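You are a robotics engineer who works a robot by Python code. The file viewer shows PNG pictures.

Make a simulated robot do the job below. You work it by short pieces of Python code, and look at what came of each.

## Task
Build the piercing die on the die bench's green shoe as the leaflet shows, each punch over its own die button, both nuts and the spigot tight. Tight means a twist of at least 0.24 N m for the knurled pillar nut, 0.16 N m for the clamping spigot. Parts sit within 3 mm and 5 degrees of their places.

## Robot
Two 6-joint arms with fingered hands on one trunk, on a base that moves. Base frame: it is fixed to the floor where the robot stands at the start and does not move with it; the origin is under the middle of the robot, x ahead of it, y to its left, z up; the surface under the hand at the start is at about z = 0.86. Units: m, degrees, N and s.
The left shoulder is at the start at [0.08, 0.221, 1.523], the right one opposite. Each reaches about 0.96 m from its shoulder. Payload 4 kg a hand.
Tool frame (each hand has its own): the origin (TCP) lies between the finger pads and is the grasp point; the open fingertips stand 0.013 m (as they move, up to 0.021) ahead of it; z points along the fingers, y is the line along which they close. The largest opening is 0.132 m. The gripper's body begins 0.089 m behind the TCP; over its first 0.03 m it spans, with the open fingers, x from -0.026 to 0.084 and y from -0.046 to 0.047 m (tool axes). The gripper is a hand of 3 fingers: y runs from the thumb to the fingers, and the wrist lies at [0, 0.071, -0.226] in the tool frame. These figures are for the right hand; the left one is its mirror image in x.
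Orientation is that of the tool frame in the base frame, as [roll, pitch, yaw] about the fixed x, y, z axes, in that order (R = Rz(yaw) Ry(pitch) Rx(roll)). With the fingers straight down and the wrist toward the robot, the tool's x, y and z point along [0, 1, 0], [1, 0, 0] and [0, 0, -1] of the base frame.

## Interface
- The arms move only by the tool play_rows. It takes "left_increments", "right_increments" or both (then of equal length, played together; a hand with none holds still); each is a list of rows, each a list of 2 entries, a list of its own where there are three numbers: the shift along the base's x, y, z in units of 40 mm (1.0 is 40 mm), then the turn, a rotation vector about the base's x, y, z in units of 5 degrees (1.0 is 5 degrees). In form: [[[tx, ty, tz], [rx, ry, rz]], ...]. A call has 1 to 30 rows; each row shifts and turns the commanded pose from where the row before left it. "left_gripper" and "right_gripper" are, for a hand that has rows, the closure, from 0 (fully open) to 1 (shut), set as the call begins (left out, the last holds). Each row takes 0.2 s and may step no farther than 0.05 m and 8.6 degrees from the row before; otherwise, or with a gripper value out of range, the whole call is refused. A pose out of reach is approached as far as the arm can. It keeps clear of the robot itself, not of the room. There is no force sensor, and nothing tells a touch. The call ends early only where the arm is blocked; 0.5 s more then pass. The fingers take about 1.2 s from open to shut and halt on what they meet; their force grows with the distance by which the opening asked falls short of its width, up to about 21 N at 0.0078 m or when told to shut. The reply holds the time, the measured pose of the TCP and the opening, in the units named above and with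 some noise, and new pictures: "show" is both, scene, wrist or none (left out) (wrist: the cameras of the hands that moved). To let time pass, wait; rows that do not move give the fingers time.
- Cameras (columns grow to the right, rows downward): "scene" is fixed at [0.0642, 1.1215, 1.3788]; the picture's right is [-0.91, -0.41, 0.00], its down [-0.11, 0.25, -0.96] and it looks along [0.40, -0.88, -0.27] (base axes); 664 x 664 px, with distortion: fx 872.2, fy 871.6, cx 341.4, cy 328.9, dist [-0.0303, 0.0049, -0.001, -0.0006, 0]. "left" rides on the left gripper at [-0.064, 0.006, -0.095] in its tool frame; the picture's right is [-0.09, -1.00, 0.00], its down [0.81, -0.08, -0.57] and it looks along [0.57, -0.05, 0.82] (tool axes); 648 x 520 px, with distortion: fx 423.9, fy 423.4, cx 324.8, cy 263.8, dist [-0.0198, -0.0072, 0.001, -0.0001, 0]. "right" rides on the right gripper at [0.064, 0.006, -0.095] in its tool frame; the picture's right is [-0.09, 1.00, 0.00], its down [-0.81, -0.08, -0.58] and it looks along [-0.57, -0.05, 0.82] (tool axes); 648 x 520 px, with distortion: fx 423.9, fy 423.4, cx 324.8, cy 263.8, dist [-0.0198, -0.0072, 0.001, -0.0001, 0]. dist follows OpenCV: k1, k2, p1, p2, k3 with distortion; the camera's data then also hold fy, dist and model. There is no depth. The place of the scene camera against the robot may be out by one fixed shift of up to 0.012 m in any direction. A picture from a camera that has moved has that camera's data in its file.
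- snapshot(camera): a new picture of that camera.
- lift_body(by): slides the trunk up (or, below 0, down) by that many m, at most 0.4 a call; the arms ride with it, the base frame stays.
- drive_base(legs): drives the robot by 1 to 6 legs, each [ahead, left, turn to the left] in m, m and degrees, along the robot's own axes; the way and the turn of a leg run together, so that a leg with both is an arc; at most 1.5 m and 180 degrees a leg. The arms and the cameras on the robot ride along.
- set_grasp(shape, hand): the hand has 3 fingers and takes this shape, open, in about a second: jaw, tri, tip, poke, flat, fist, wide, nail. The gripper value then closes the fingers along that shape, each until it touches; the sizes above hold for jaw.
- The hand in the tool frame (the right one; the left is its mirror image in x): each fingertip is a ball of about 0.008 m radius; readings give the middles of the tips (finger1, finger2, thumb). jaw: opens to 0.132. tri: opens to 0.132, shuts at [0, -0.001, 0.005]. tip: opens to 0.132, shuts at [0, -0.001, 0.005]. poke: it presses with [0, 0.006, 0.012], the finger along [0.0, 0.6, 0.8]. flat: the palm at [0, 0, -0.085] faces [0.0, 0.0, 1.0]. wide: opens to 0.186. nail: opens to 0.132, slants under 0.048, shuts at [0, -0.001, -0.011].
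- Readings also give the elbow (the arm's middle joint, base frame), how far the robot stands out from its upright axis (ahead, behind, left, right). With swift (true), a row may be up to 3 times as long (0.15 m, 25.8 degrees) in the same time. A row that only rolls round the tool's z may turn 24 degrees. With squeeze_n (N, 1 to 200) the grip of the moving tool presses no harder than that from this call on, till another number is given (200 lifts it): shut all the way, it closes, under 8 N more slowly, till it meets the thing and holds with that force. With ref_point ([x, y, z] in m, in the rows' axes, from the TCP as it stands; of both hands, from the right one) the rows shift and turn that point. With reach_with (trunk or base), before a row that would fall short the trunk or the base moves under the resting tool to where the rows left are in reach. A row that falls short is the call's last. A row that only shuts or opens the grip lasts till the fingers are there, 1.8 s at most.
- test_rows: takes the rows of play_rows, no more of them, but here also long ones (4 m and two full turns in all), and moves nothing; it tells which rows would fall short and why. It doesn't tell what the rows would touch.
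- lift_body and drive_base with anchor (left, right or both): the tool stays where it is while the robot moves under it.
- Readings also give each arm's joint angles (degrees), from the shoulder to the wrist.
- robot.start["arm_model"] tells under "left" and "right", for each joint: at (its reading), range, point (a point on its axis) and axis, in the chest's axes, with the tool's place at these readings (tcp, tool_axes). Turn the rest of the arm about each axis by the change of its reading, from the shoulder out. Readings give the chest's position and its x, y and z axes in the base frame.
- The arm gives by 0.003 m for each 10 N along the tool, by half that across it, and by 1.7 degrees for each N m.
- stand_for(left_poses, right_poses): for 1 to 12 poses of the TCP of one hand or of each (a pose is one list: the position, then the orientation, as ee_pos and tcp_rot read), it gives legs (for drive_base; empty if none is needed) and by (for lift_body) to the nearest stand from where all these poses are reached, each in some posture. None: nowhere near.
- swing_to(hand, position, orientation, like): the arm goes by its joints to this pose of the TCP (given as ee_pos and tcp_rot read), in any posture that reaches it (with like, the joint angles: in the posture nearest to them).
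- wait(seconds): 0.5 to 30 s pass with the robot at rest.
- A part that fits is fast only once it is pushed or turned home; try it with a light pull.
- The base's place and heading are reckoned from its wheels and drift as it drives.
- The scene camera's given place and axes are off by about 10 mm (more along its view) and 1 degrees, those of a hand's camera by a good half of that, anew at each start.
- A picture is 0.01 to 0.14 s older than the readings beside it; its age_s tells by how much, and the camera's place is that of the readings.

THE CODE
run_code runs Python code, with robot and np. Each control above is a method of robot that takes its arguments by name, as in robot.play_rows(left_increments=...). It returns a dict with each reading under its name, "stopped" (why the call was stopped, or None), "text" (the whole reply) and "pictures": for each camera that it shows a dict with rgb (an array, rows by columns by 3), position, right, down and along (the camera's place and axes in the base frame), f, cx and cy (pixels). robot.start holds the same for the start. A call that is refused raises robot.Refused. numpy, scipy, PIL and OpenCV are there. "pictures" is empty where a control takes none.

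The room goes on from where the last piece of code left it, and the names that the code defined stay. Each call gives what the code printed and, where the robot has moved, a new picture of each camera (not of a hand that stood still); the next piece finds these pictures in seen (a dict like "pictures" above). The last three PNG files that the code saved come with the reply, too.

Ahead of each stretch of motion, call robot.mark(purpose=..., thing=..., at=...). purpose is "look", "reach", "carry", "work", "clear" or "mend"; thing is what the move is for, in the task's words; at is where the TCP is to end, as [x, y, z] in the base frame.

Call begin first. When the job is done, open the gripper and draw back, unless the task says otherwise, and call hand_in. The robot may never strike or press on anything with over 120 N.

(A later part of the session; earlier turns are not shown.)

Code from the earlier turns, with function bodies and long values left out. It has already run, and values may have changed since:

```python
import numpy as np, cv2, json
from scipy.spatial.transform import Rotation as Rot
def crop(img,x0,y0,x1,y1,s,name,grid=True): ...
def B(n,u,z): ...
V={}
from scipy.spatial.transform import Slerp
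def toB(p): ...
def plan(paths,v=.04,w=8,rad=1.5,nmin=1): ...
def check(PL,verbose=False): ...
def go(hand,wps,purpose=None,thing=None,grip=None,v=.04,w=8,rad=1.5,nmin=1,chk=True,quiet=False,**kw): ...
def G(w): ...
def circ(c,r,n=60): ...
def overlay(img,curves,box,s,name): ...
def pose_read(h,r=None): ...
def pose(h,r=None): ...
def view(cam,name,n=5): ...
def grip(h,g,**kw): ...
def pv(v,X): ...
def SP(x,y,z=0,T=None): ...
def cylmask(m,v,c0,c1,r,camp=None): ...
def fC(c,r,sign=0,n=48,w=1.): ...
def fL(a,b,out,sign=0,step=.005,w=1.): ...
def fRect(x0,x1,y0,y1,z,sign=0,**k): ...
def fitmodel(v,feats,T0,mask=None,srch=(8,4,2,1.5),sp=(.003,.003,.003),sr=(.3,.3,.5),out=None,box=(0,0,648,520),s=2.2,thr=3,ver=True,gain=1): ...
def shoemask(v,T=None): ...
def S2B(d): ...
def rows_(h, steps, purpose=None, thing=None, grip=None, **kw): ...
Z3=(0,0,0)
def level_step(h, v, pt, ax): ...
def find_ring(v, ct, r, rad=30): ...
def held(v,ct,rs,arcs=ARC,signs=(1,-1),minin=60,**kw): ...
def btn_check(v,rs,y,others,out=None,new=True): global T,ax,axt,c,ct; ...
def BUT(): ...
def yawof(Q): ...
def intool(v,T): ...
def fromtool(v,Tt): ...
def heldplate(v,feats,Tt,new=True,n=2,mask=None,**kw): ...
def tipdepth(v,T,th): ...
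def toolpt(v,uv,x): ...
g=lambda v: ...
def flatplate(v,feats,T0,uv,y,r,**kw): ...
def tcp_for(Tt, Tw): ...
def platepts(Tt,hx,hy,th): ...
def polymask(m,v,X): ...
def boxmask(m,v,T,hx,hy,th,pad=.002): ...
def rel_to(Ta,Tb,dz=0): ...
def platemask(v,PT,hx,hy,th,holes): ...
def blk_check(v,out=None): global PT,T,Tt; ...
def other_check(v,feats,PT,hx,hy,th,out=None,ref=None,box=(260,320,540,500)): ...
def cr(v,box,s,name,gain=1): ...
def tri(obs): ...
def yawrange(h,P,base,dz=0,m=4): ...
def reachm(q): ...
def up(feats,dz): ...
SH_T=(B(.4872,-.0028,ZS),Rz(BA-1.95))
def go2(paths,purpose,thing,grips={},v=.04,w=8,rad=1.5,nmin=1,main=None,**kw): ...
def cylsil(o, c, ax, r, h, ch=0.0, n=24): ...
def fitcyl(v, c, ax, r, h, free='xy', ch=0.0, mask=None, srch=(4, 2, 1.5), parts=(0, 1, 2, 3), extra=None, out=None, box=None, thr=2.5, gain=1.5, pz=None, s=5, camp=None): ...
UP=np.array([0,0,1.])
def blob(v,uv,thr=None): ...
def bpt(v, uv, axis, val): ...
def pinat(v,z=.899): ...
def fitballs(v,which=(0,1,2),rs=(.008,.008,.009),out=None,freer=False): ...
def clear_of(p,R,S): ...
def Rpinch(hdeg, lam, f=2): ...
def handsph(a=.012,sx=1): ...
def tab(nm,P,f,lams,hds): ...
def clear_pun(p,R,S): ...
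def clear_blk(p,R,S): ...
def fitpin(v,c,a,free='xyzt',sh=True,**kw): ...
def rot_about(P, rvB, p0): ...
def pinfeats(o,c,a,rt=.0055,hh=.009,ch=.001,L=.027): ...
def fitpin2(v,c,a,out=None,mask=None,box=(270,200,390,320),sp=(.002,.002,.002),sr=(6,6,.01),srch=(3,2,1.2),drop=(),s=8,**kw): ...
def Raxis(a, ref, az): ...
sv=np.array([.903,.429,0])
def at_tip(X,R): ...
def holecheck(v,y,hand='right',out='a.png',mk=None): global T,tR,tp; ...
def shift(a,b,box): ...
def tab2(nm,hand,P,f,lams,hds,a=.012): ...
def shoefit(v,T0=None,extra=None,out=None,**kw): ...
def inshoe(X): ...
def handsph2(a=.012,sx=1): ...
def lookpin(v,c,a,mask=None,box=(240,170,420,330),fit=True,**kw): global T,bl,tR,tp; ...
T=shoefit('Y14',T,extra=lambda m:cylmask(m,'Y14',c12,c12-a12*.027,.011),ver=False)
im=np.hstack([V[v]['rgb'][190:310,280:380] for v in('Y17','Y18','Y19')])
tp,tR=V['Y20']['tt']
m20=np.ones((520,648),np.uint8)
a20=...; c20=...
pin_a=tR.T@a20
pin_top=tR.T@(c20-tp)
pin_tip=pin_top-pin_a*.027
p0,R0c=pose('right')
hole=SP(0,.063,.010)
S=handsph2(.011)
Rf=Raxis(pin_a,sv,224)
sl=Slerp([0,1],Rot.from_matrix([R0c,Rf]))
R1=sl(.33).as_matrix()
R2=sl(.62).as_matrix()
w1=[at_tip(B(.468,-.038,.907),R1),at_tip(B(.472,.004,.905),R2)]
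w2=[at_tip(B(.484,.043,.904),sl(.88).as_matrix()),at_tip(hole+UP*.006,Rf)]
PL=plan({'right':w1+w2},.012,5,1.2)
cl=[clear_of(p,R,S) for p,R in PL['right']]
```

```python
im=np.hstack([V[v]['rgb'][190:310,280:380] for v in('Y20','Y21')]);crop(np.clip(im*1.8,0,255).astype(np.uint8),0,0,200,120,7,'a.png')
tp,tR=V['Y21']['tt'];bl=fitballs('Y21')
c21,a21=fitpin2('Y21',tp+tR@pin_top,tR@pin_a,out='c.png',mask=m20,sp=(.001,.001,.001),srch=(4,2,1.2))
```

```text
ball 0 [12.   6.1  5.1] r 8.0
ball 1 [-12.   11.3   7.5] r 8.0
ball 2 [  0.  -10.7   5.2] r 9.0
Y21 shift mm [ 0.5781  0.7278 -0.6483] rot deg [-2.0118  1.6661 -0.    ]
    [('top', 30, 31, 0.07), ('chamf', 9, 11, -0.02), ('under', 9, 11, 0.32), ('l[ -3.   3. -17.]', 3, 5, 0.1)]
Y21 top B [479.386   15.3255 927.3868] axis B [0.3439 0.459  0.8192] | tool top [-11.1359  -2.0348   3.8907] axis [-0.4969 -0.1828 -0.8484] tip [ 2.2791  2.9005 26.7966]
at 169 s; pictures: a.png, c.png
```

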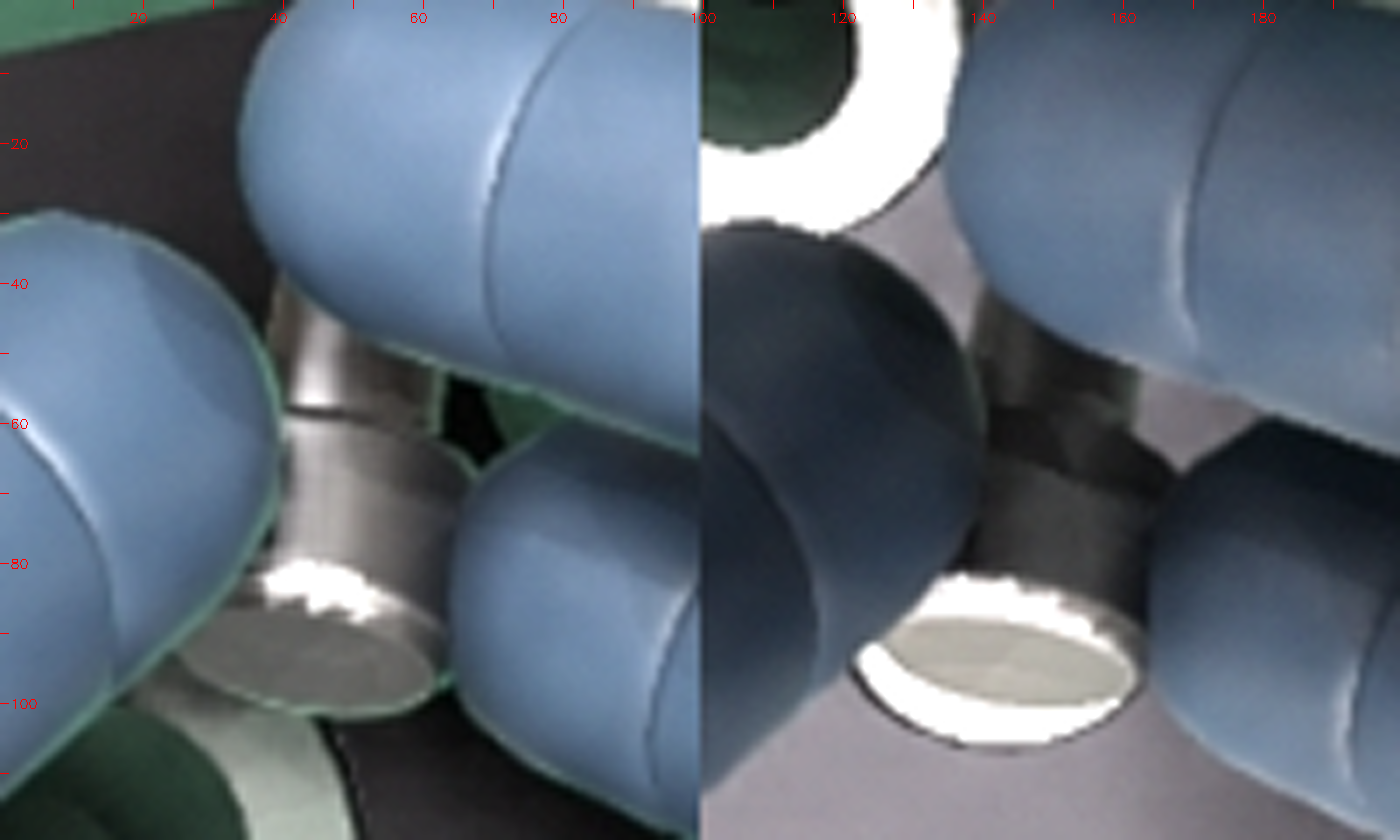

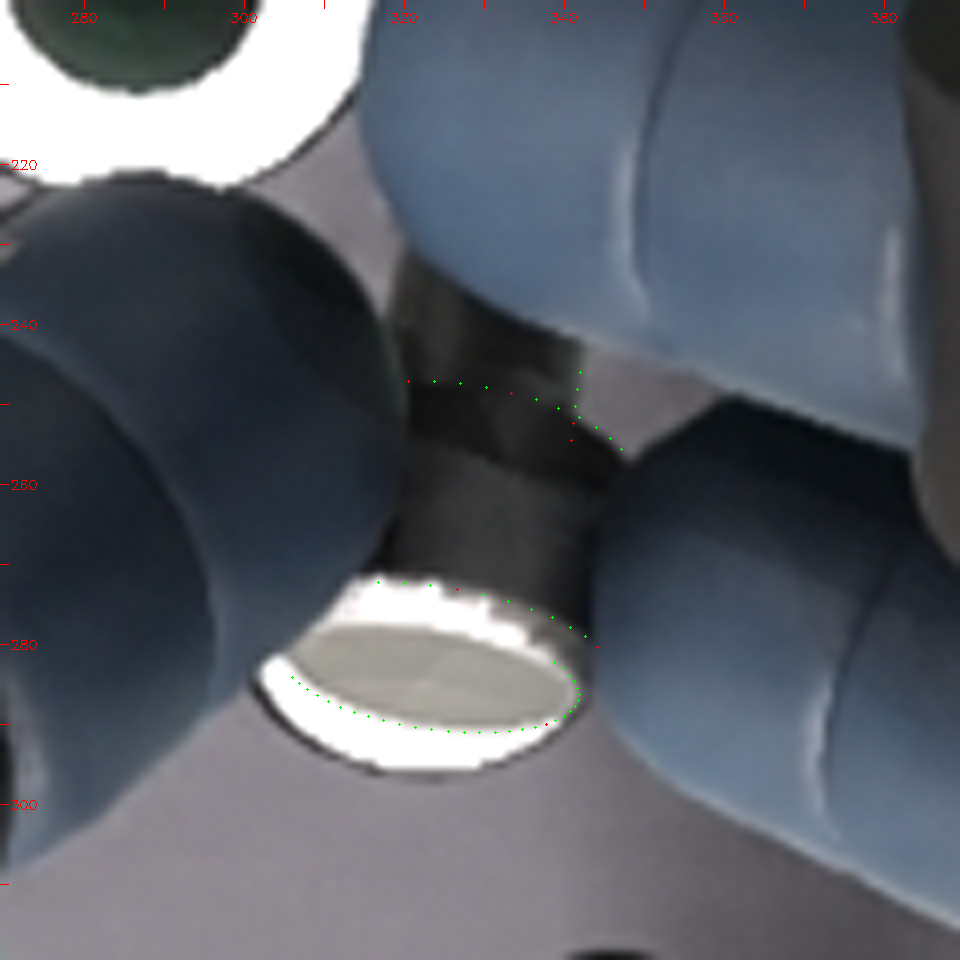

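```python
pin_a=np.array([-.45,-.195,-.871]);pin_a/=np.linalg.norm(pin_a);pin_top=np.array([-10.4,-2.0,3.0])/1000;pin_tip=pin_top-pin_a*.027
Rf=Raxis(pin_a,sv,226)
w2=[at_tip(B(.484,.043,.904),sl(.88).as_matrix()),at_tip(hole+UP*.006,Rf)]
go('right',w2,'carry','first pin',v=.011,w=5,rad=1.2,settle=1)
d=holecheck('Y22',.063)
c22,a22=fitpin2('Y22',tp+tR@pin_top,tR@pin_a,out='c.png',mask=m20,sp=(.001,.001,.001),srch=(4,2,1.2))
view('scene','S34',14);p=V['S34']
overlay(np.clip(p['rgb']*1.6,0,255).astype(np.uint8),[(pv('S34',np.array([tp+tR@pin_tip])),(255,0,0)),(pv('S34',circ(SP(0,.063,.01,T),.0046,16)),(0,255,0))],(372,375,432,425),16,'b.png')
```

```text
right B [0.484  0.0508 0.9279] byaw 255.09 z [ 0.3267  0.3675 -0.8707] w 0.0031 [-36.8, -7.7, 0.0, 104.6, -44.2, -58.0, -92.4]
t 171.6 stopped None base [-0.0117, -0.0538, -0.8] chest z 1.4837
  err mm [-0.0392  0.0028  2.8205] deg [-0.0562 -0.1323  0.3046]
Y22 shift mm [-1.0021  0.6646  0.8233] rot deg [ 0.14   -0.0073  0.0997]
    [('l[-60.   0.   0.]', 10, 17, -0.44), ('l[70.  0.  0.]', 22, 23, -0.17), ('l[-28.   0.   0.]', 11, 11, 0.05), ('l[28.  0.  0.]', 18, 18, 0.04), ('l[ 0. 75.  0.]', 1, 1, 0.86), ('c[ 0. 36. 10.]', 40, 40, 0.1), ('c[ 0.  0. 10.]', 25, 25, 0.02)]
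tip-hole mm [ 1.0839 -0.6037  7.8535] axis [-0.1348  0.1605]
Y22 shift mm [ 0.4925  0.5207 -0.2642] rot deg [ 0.0852  0.0929 -0.    ]
    [('top', 27, 32, -0.01), ('chamf', 6, 11, -0.03), ('under', 7, 10, 0.33), ('l[ -3.   3. -17.]', 4, 5, 0.12)]
Y22 top B [489.873   61.3584 929.6696] axis B [0.0331 0.0826 0.996 ] | tool top [-11.2371  -2.0327   4.2305] axis [-0.5274 -0.1984 -0.8261] tip [ 3.0033  3.3242 26.5355]
at 172 s; pictures: scene, right, a.png, c.png, b.png
```

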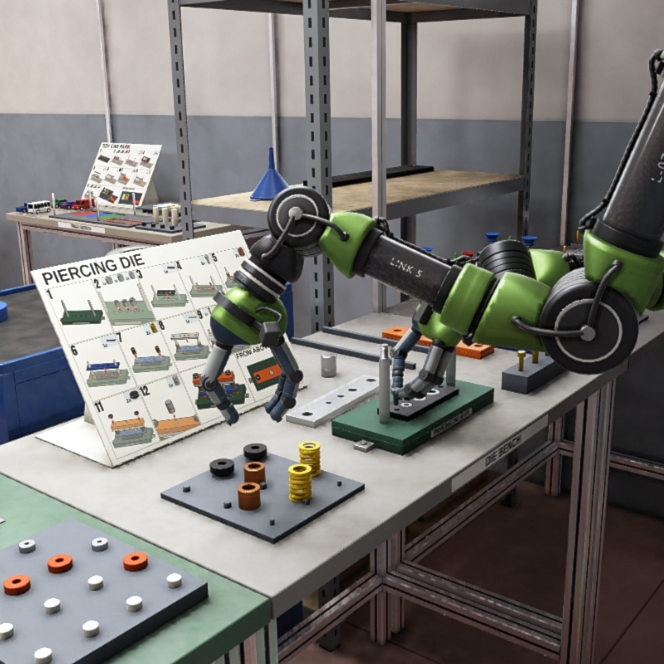

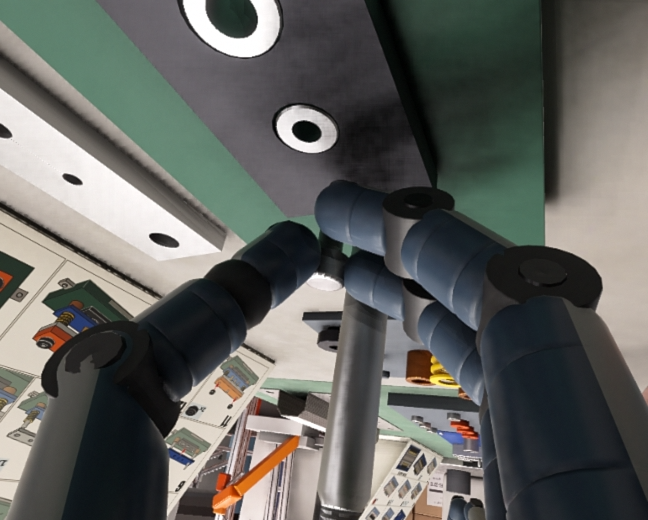

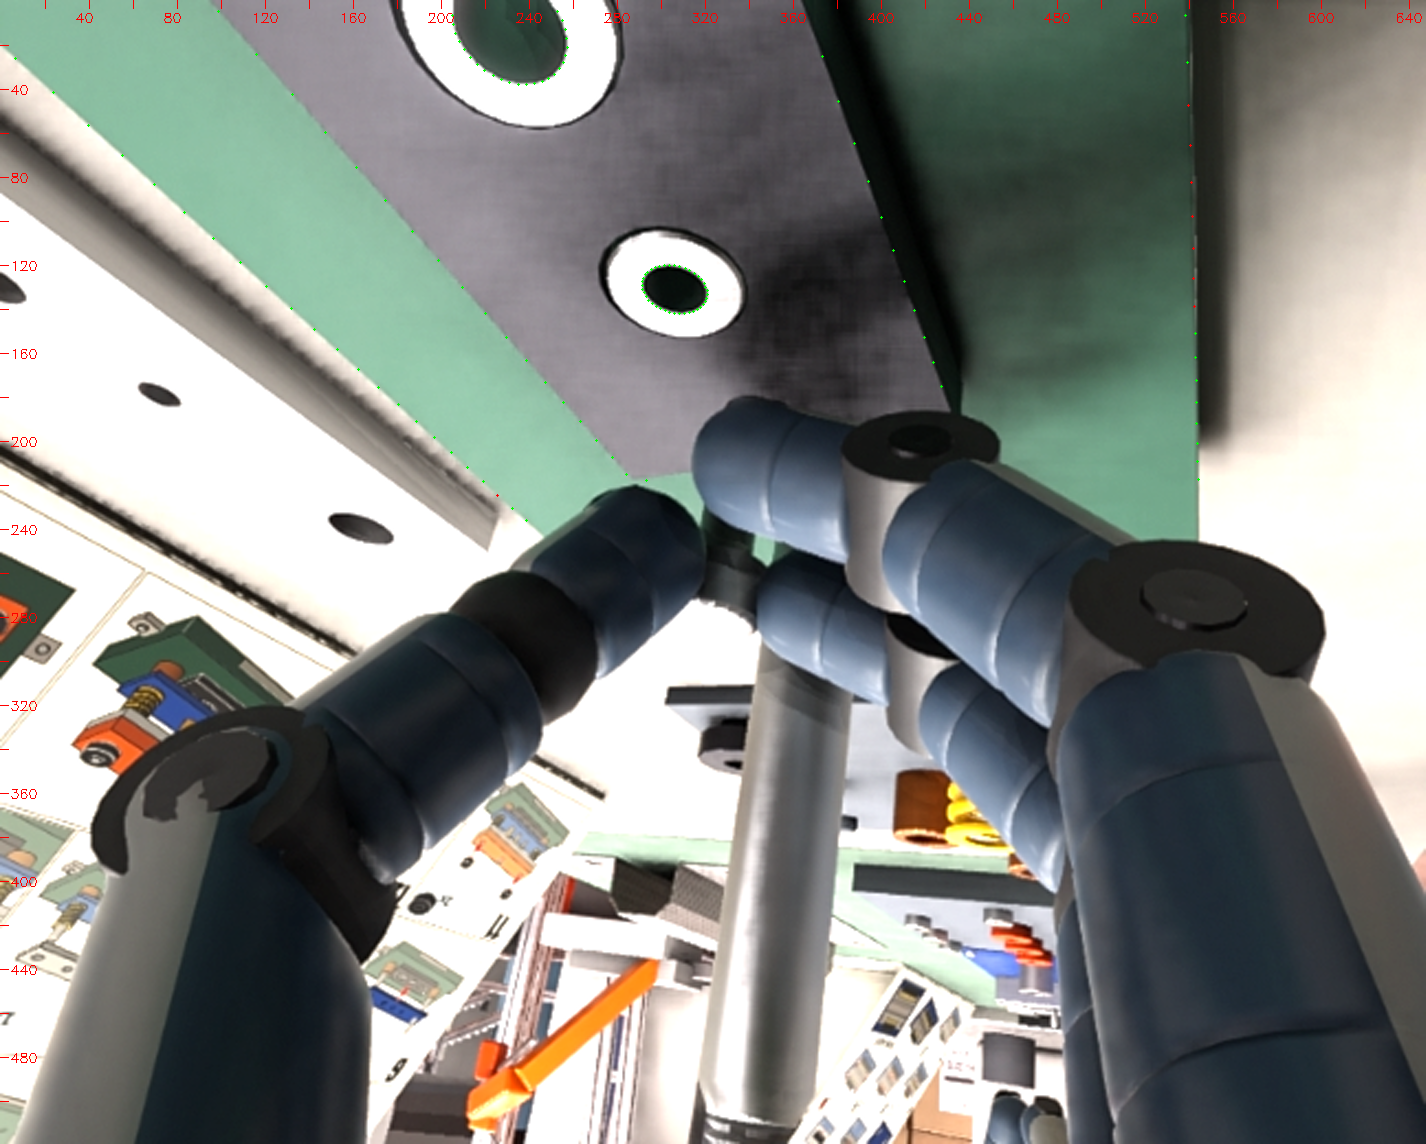

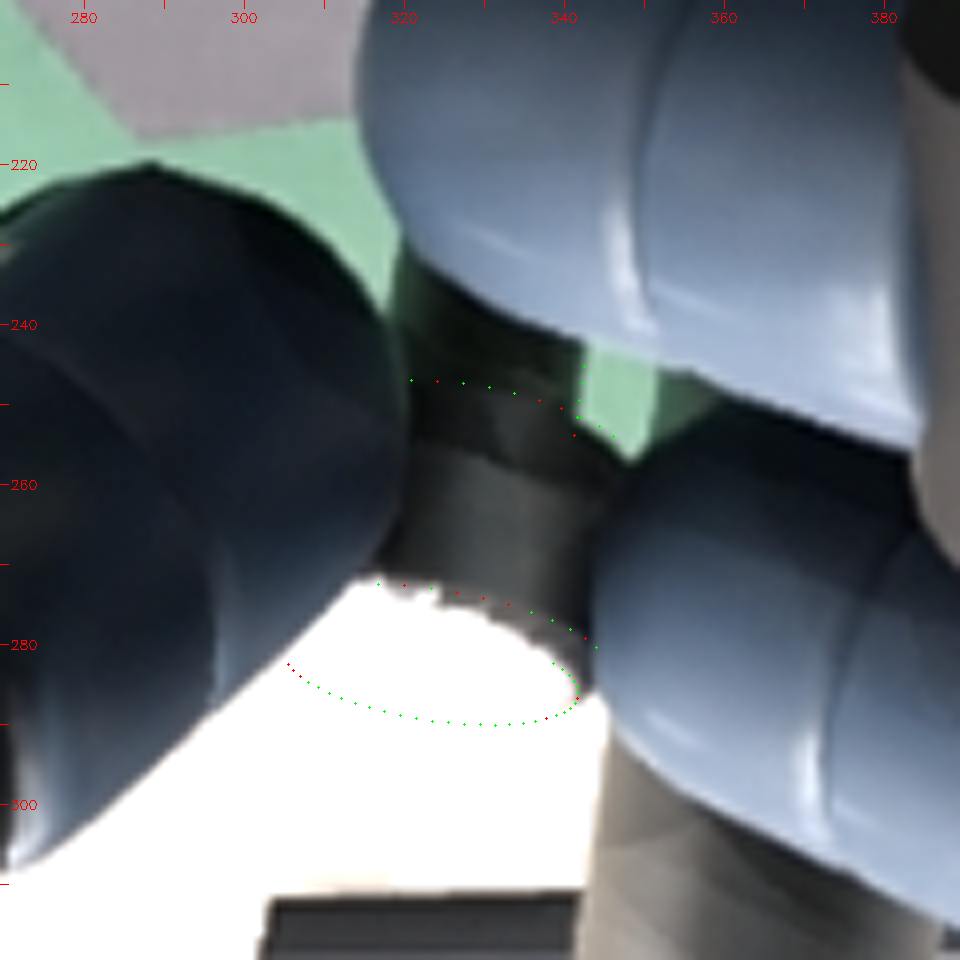

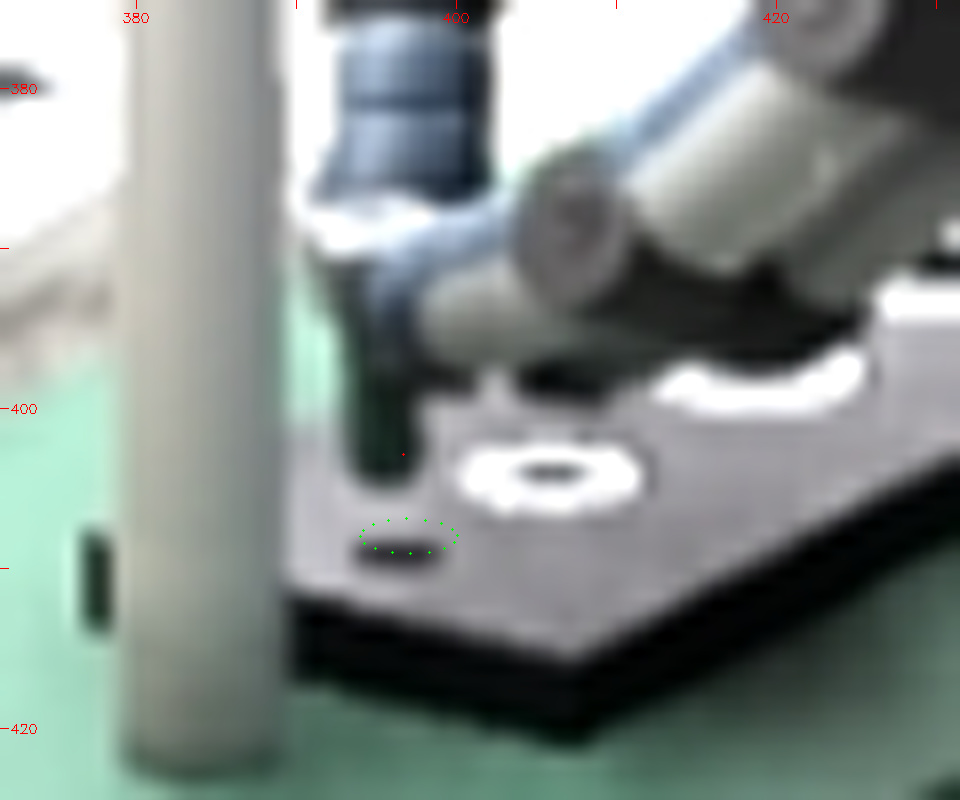

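```python
g=V['S34']['rgb'].astype(float).mean(2)
def cen(rows,c0,c1):
    s=g[rows[0]:rows[1]+1,c0:c1+1].mean(0);bg=np.linspace(s[0],s[-1],len(s));w=np.maximum(bg-s,0);return float((w*np.arange(c0,c1+1)).sum()/w.sum()),np.round(s)
print(cen((402,404),391,399),cen((408,410),391,401))
print(pv('S34',np.array([tp+tR@(pin_tip+pin_a*.001),SP(0,.063,.01,T),SP(0,.036,.01,T),SP(.001,.063,.01,T),SP(0,.064,.01,T)])),cen((404,404),403,409))
```

```text
(395.6174318272836, array([113., 113.,  86.,  42.,  24.,  23.,  28.,  71., 107.])) (396.3591610836003, array([123., 121., 115.,  85.,  70.,  64.,  62.,  64.,  81.,  98.,  97.]))
[[396.7083 402.2911]
 [397.0443 408.0218]
 [407.0197 402.956 ]
 [396.5021 407.8831]
 [396.6689 408.2124]] (406.0026143790849, array([209., 126.,  81.,  76.,  80., 124., 207.]))
at 172 s; pictures: none, as the robot has not moved
```

```python
rows_('right',[((-.0013,.0002,-.003),Z3),((0,0,-.0027),Z3),(Z3,Z3)],'carry','first pin')
d=holecheck('Y23',.063,out=None)
def scn(name,X,box=(372,375,432,425)):
    global g
    view('scene',name,12);g=V[name]['rgb'].astype(float).mean(2);cr(name,box,16,'b.png',1.6)
scn('S35',None);print(cen((403,405),391,400))
```

```text
cmd [-1.3  0.2 -5.7] moved [-0.0399 -0.7269 -5.6   ] now [484.4099  50.6797 920.7   ] w 0.0031 t 172.4 None
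Y23 shift mm [-0.5594  0.8264 -0.636 ] rot deg [0.0618 0.0342 0.0484]
    [('l[-60.   0.   0.]', 7, 15, -0.88), ('l[70.  0.  0.]', 20, 21, -0.24), ('l[-28.   0.   0.]', 9, 10, -0.02), ('l[28.  0.  0.]', 17, 17, 0.08), ('c[ 0. 36. 10.]', 40, 40, 0.04), ('c[ 0.  0. 10.]', 36, 36, -0.02)]
tip-hole mm [ 0.3253 -0.0041  2.2787] axis [-0.2439  0.0718]
(395.92236985281477, array([117., 117.,  92.,  40.,  16.,   8.,  12.,  41.,  77.,  91.]))
at 172 s; pictures: scene, right, b.png
```

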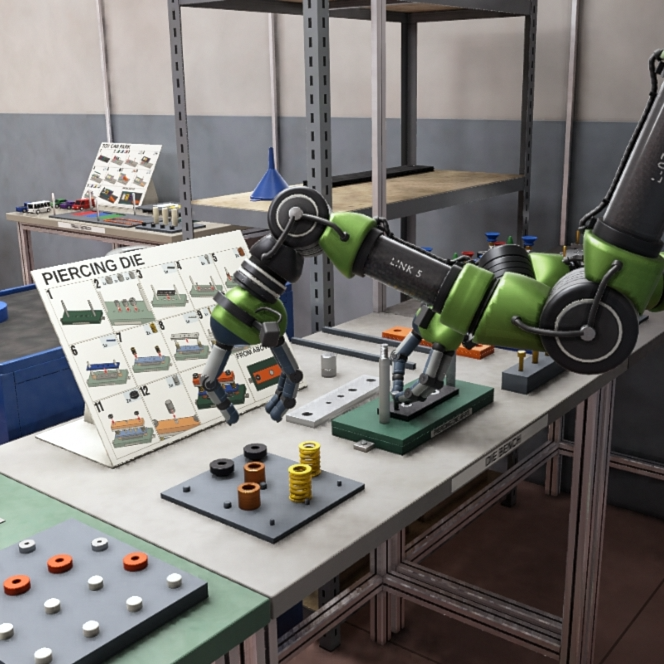

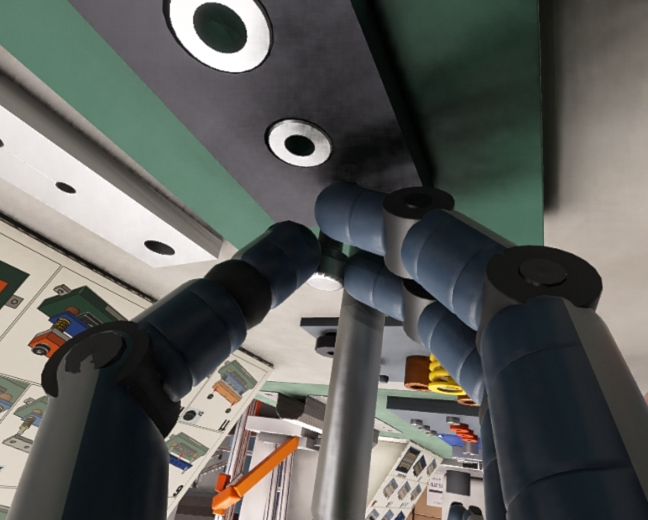

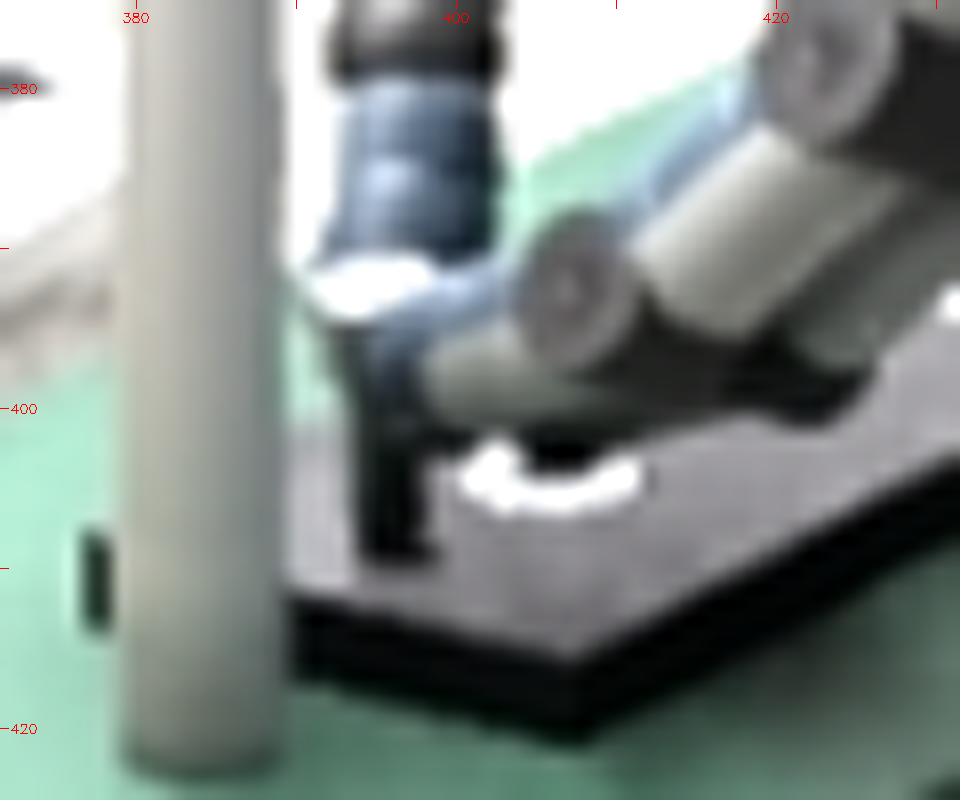

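```python
rows_('right',[((-.0004,-.0002,-.002),Z3),((0,0,-.0022),Z3),((0,0,-.002),Z3),(Z3,Z3)],'carry','first pin')
d=holecheck('Y24',.063,out=None);scn('S36',None)
im=np.hstack([V[v]['rgb'][170:310,280:400] for v in('Y23','Y24')]);crop(np.clip(im*1.3,0,255).astype(np.uint8),0,0,240,140,6,'a.png')
```

```text
cmd [-0.4 -0.2 -6.2] moved [-0.8954 -1.0238 -6.4   ] now [483.5145  49.6559 914.3   ] w 0.0 t 174.8 None
Y24 shift mm [-0.5675  0.7739  0.5027] rot deg [0.0811 0.1152 0.0393]
    [('l[-60.   0.   0.]', 5, 14, -0.94), ('l[70.  0.  0.]', 18, 19, -0.26), ('l[-28.   0.   0.]', 8, 9, -0.03), ('l[28.  0.  0.]', 17, 17, 0.23), ('c[ 0. 36. 10.]', 40, 40, 0.08), ('c[ 0.  0. 10.]', 40, 40, -0.04)]
tip-hole mm [ 0.1467 -0.5223 -4.6003] axis [-0.2172  0.1603]
at 175 s; pictures: scene, right, b.png, a.png
```

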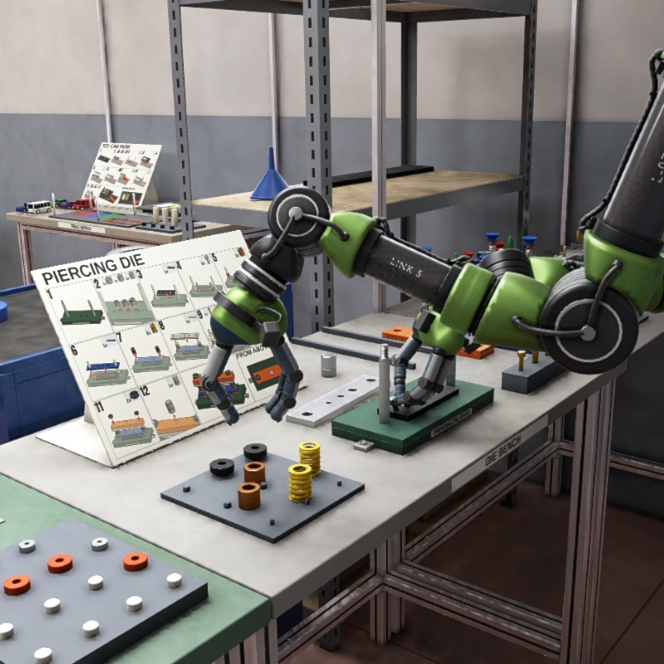

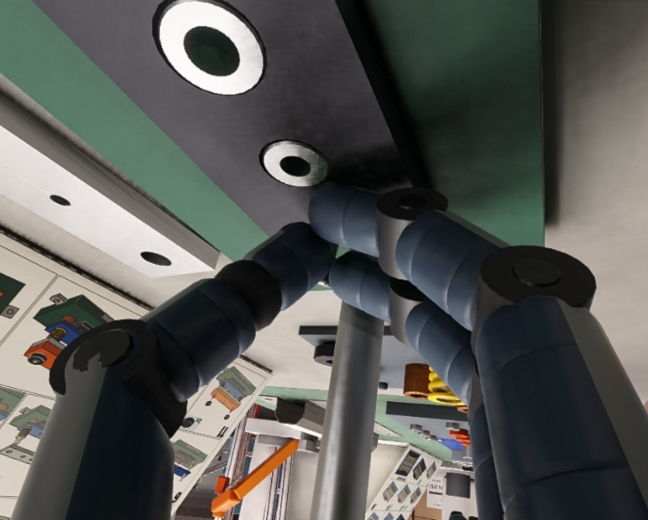

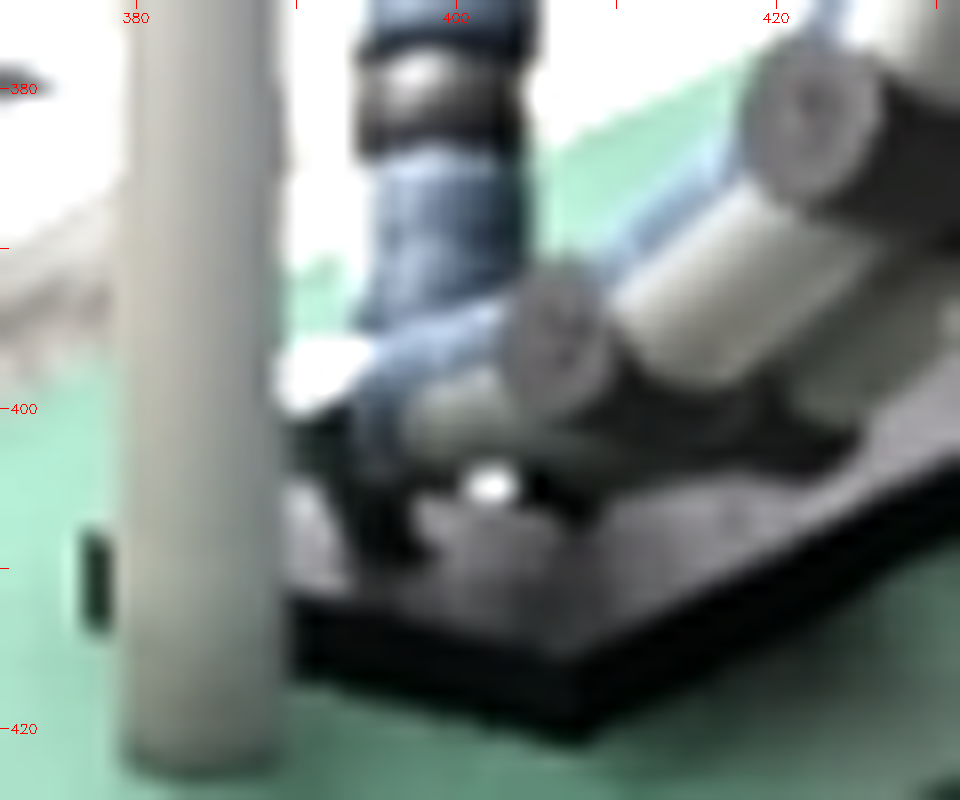

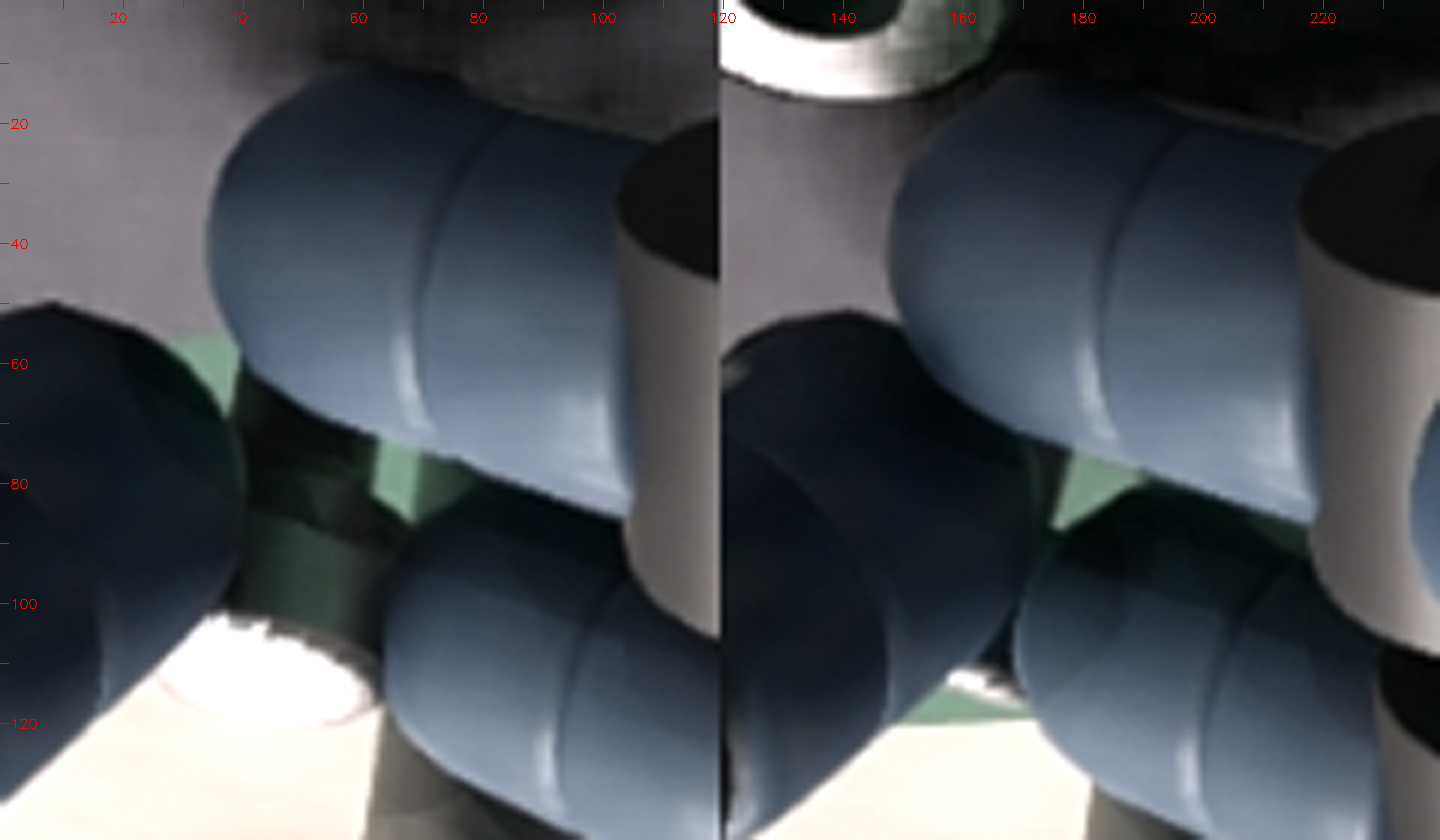

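```python
robot.mark(purpose='clear',thing='first pin',at=[float(x) for x in pose_read('right')[0]])
grip('right',G(.02));view('right','Y25',3);scn('S37',None);cr('Y25',(240,150,420,330),6,'a.png',1.5)
```

```text
w 0.0209 [[0.0113, 0.0172, 0.0043], [-0.0115, 0.0185, 0.0051], [0.0001, -0.0191, 0.0045]] None 176.3
at 176 s; pictures: scene, right, b.png, a.png
```

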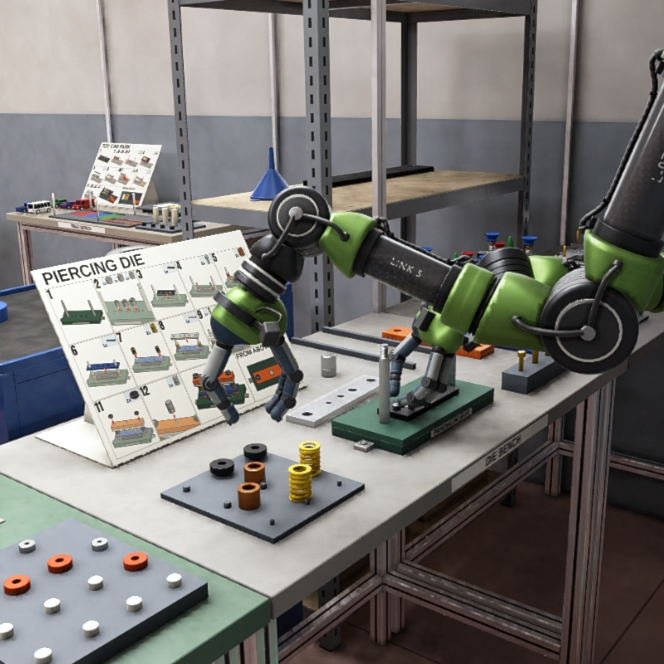

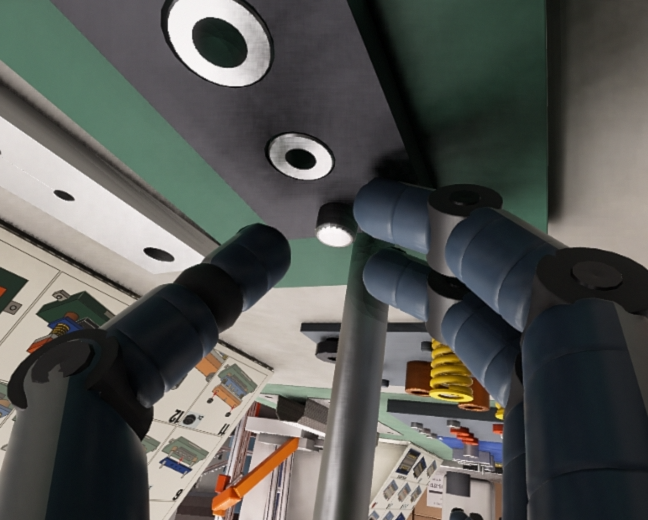

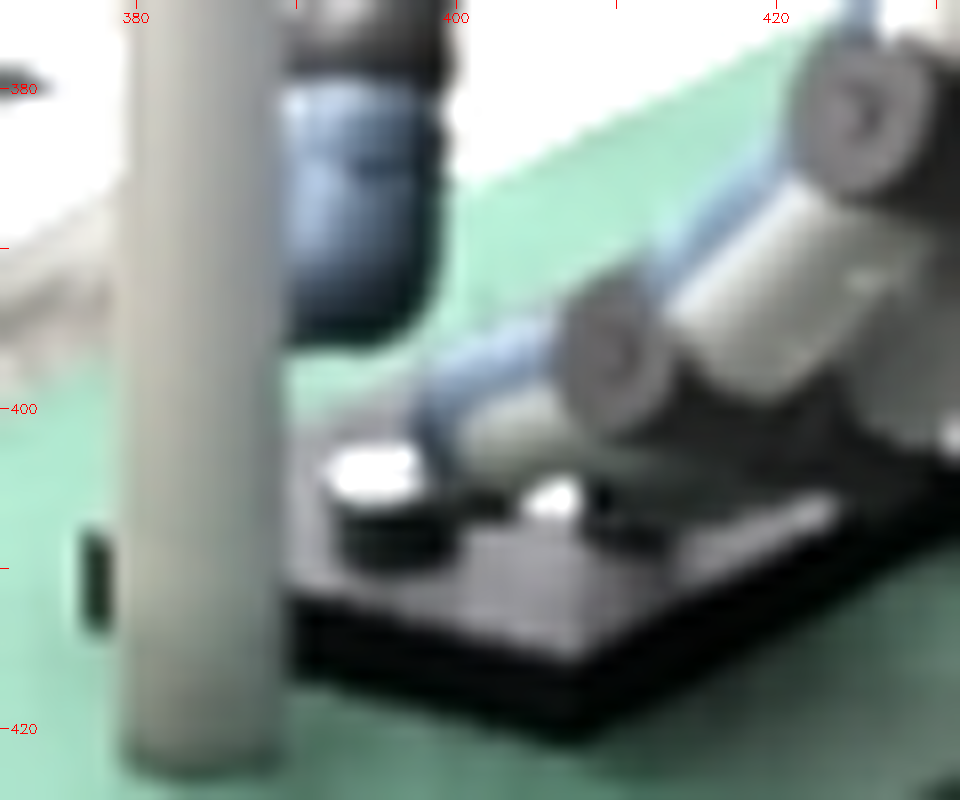

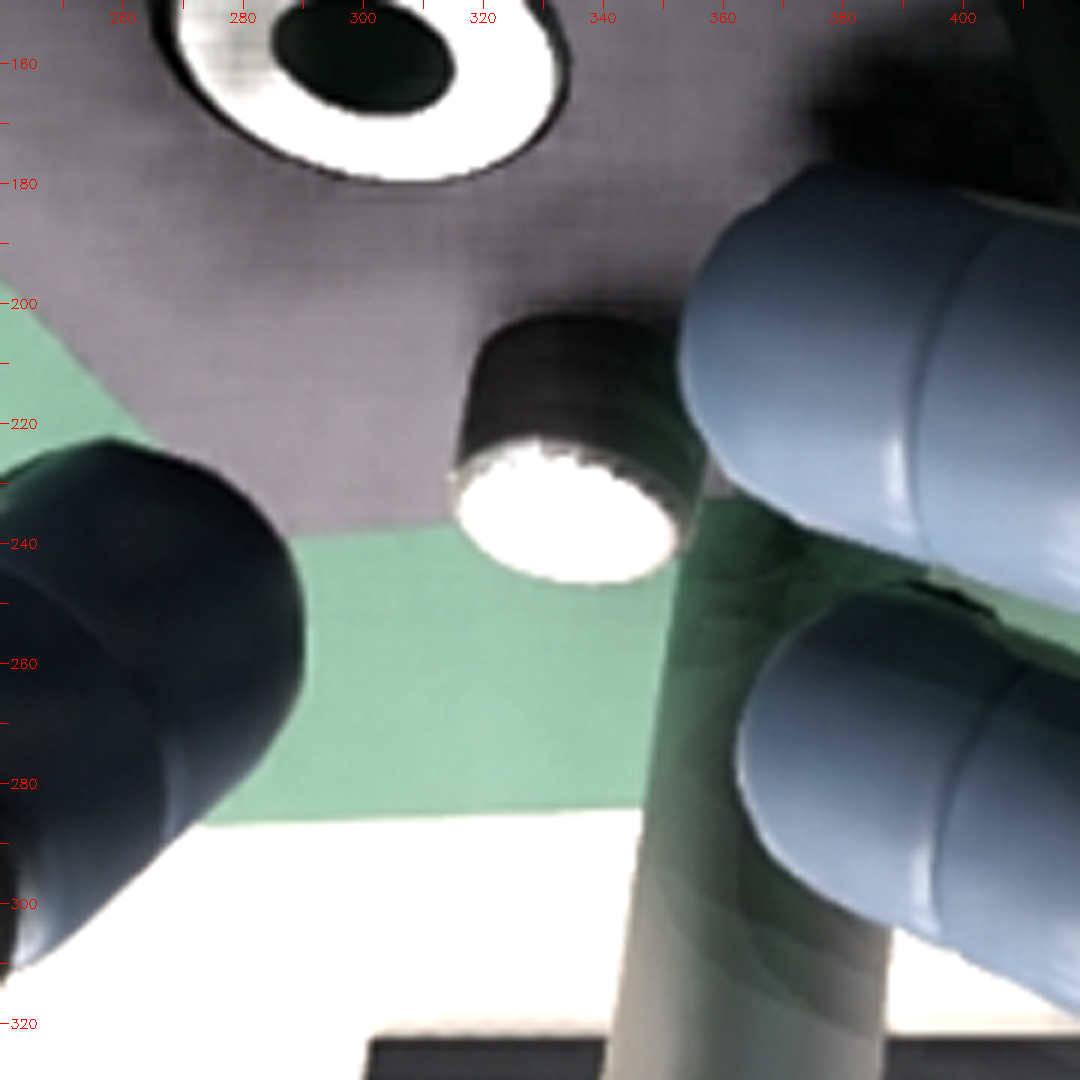

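```python
T=shoefit('Y25',T,extra=lambda m:cylmask(m,'Y25',SP(0,.063,.01),SP(0,.063,.02),.009),out='a.png')
c25,a25=fitpin2('Y25',SP(0,.063,.019,T),UP,out='c.png',drop=(5,6,7),box=(280,170,400,290),srch=(5,2,1.2),sp=(.001,.001,.002));print(inshoe(c25),np.degrees(T[1].T@a25))
print(toB(SH_T[0]),toB(T[0]),yawof(T[1]))
```

```text
Y25 shift mm [-0.8924 -0.0163 -0.4885] rot deg [-0.1506  0.0554 -0.1339]
    [('l[-60.   0.   0.]', 0, 13, -1.3), ('l[70.  0.  0.]', 17, 18, -0.27), ('l[  5. 135.   0.]', 7, 7, 0.43), ('l[-28.   0.   0.]', 9, 10, -0.02), ('l[28.  0.  0.]', 16, 16, 0.14), ('l[ 0. 75.  0.]', 1, 1, 0.77), ('c[ 0. 36. 10.]', 40, 40, 0.04), ('c[ 0.  0. 10.]', 40, 40, -0.0)]
Y25 shift mm [ 0.2627  0.2514 -0.2242] rot deg [ 0.0925 -0.13   -0.    ]
    [('top', 40, 40, -0.04), ('chamf', 15, 16, 0.16), ('under', 15, 15, 0.11), ('l[ 4. -5. -5.]', 8, 8, 0.04), ('l[-5.  4. -5.]', 4, 5, -0.26)]
Y25 top B [488.9423  61.8538 902.3211] axis B [ 0.0076 -0.0123  0.9999] | tool top [-4.      2.0069 18.2425] axis [-0.4412 -0.2101 -0.8725] tip [ 7.9124  7.6797 41.7991]
[ 0.8439 63.8978 17.8574] [ 0.2913 -0.7598 57.29  ]
[ 0.4872 -0.0028  0.8845] [ 0.4858 -0.002   0.8845] -2.0444429108439
at 176 s; pictures: a.png, c.png
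```

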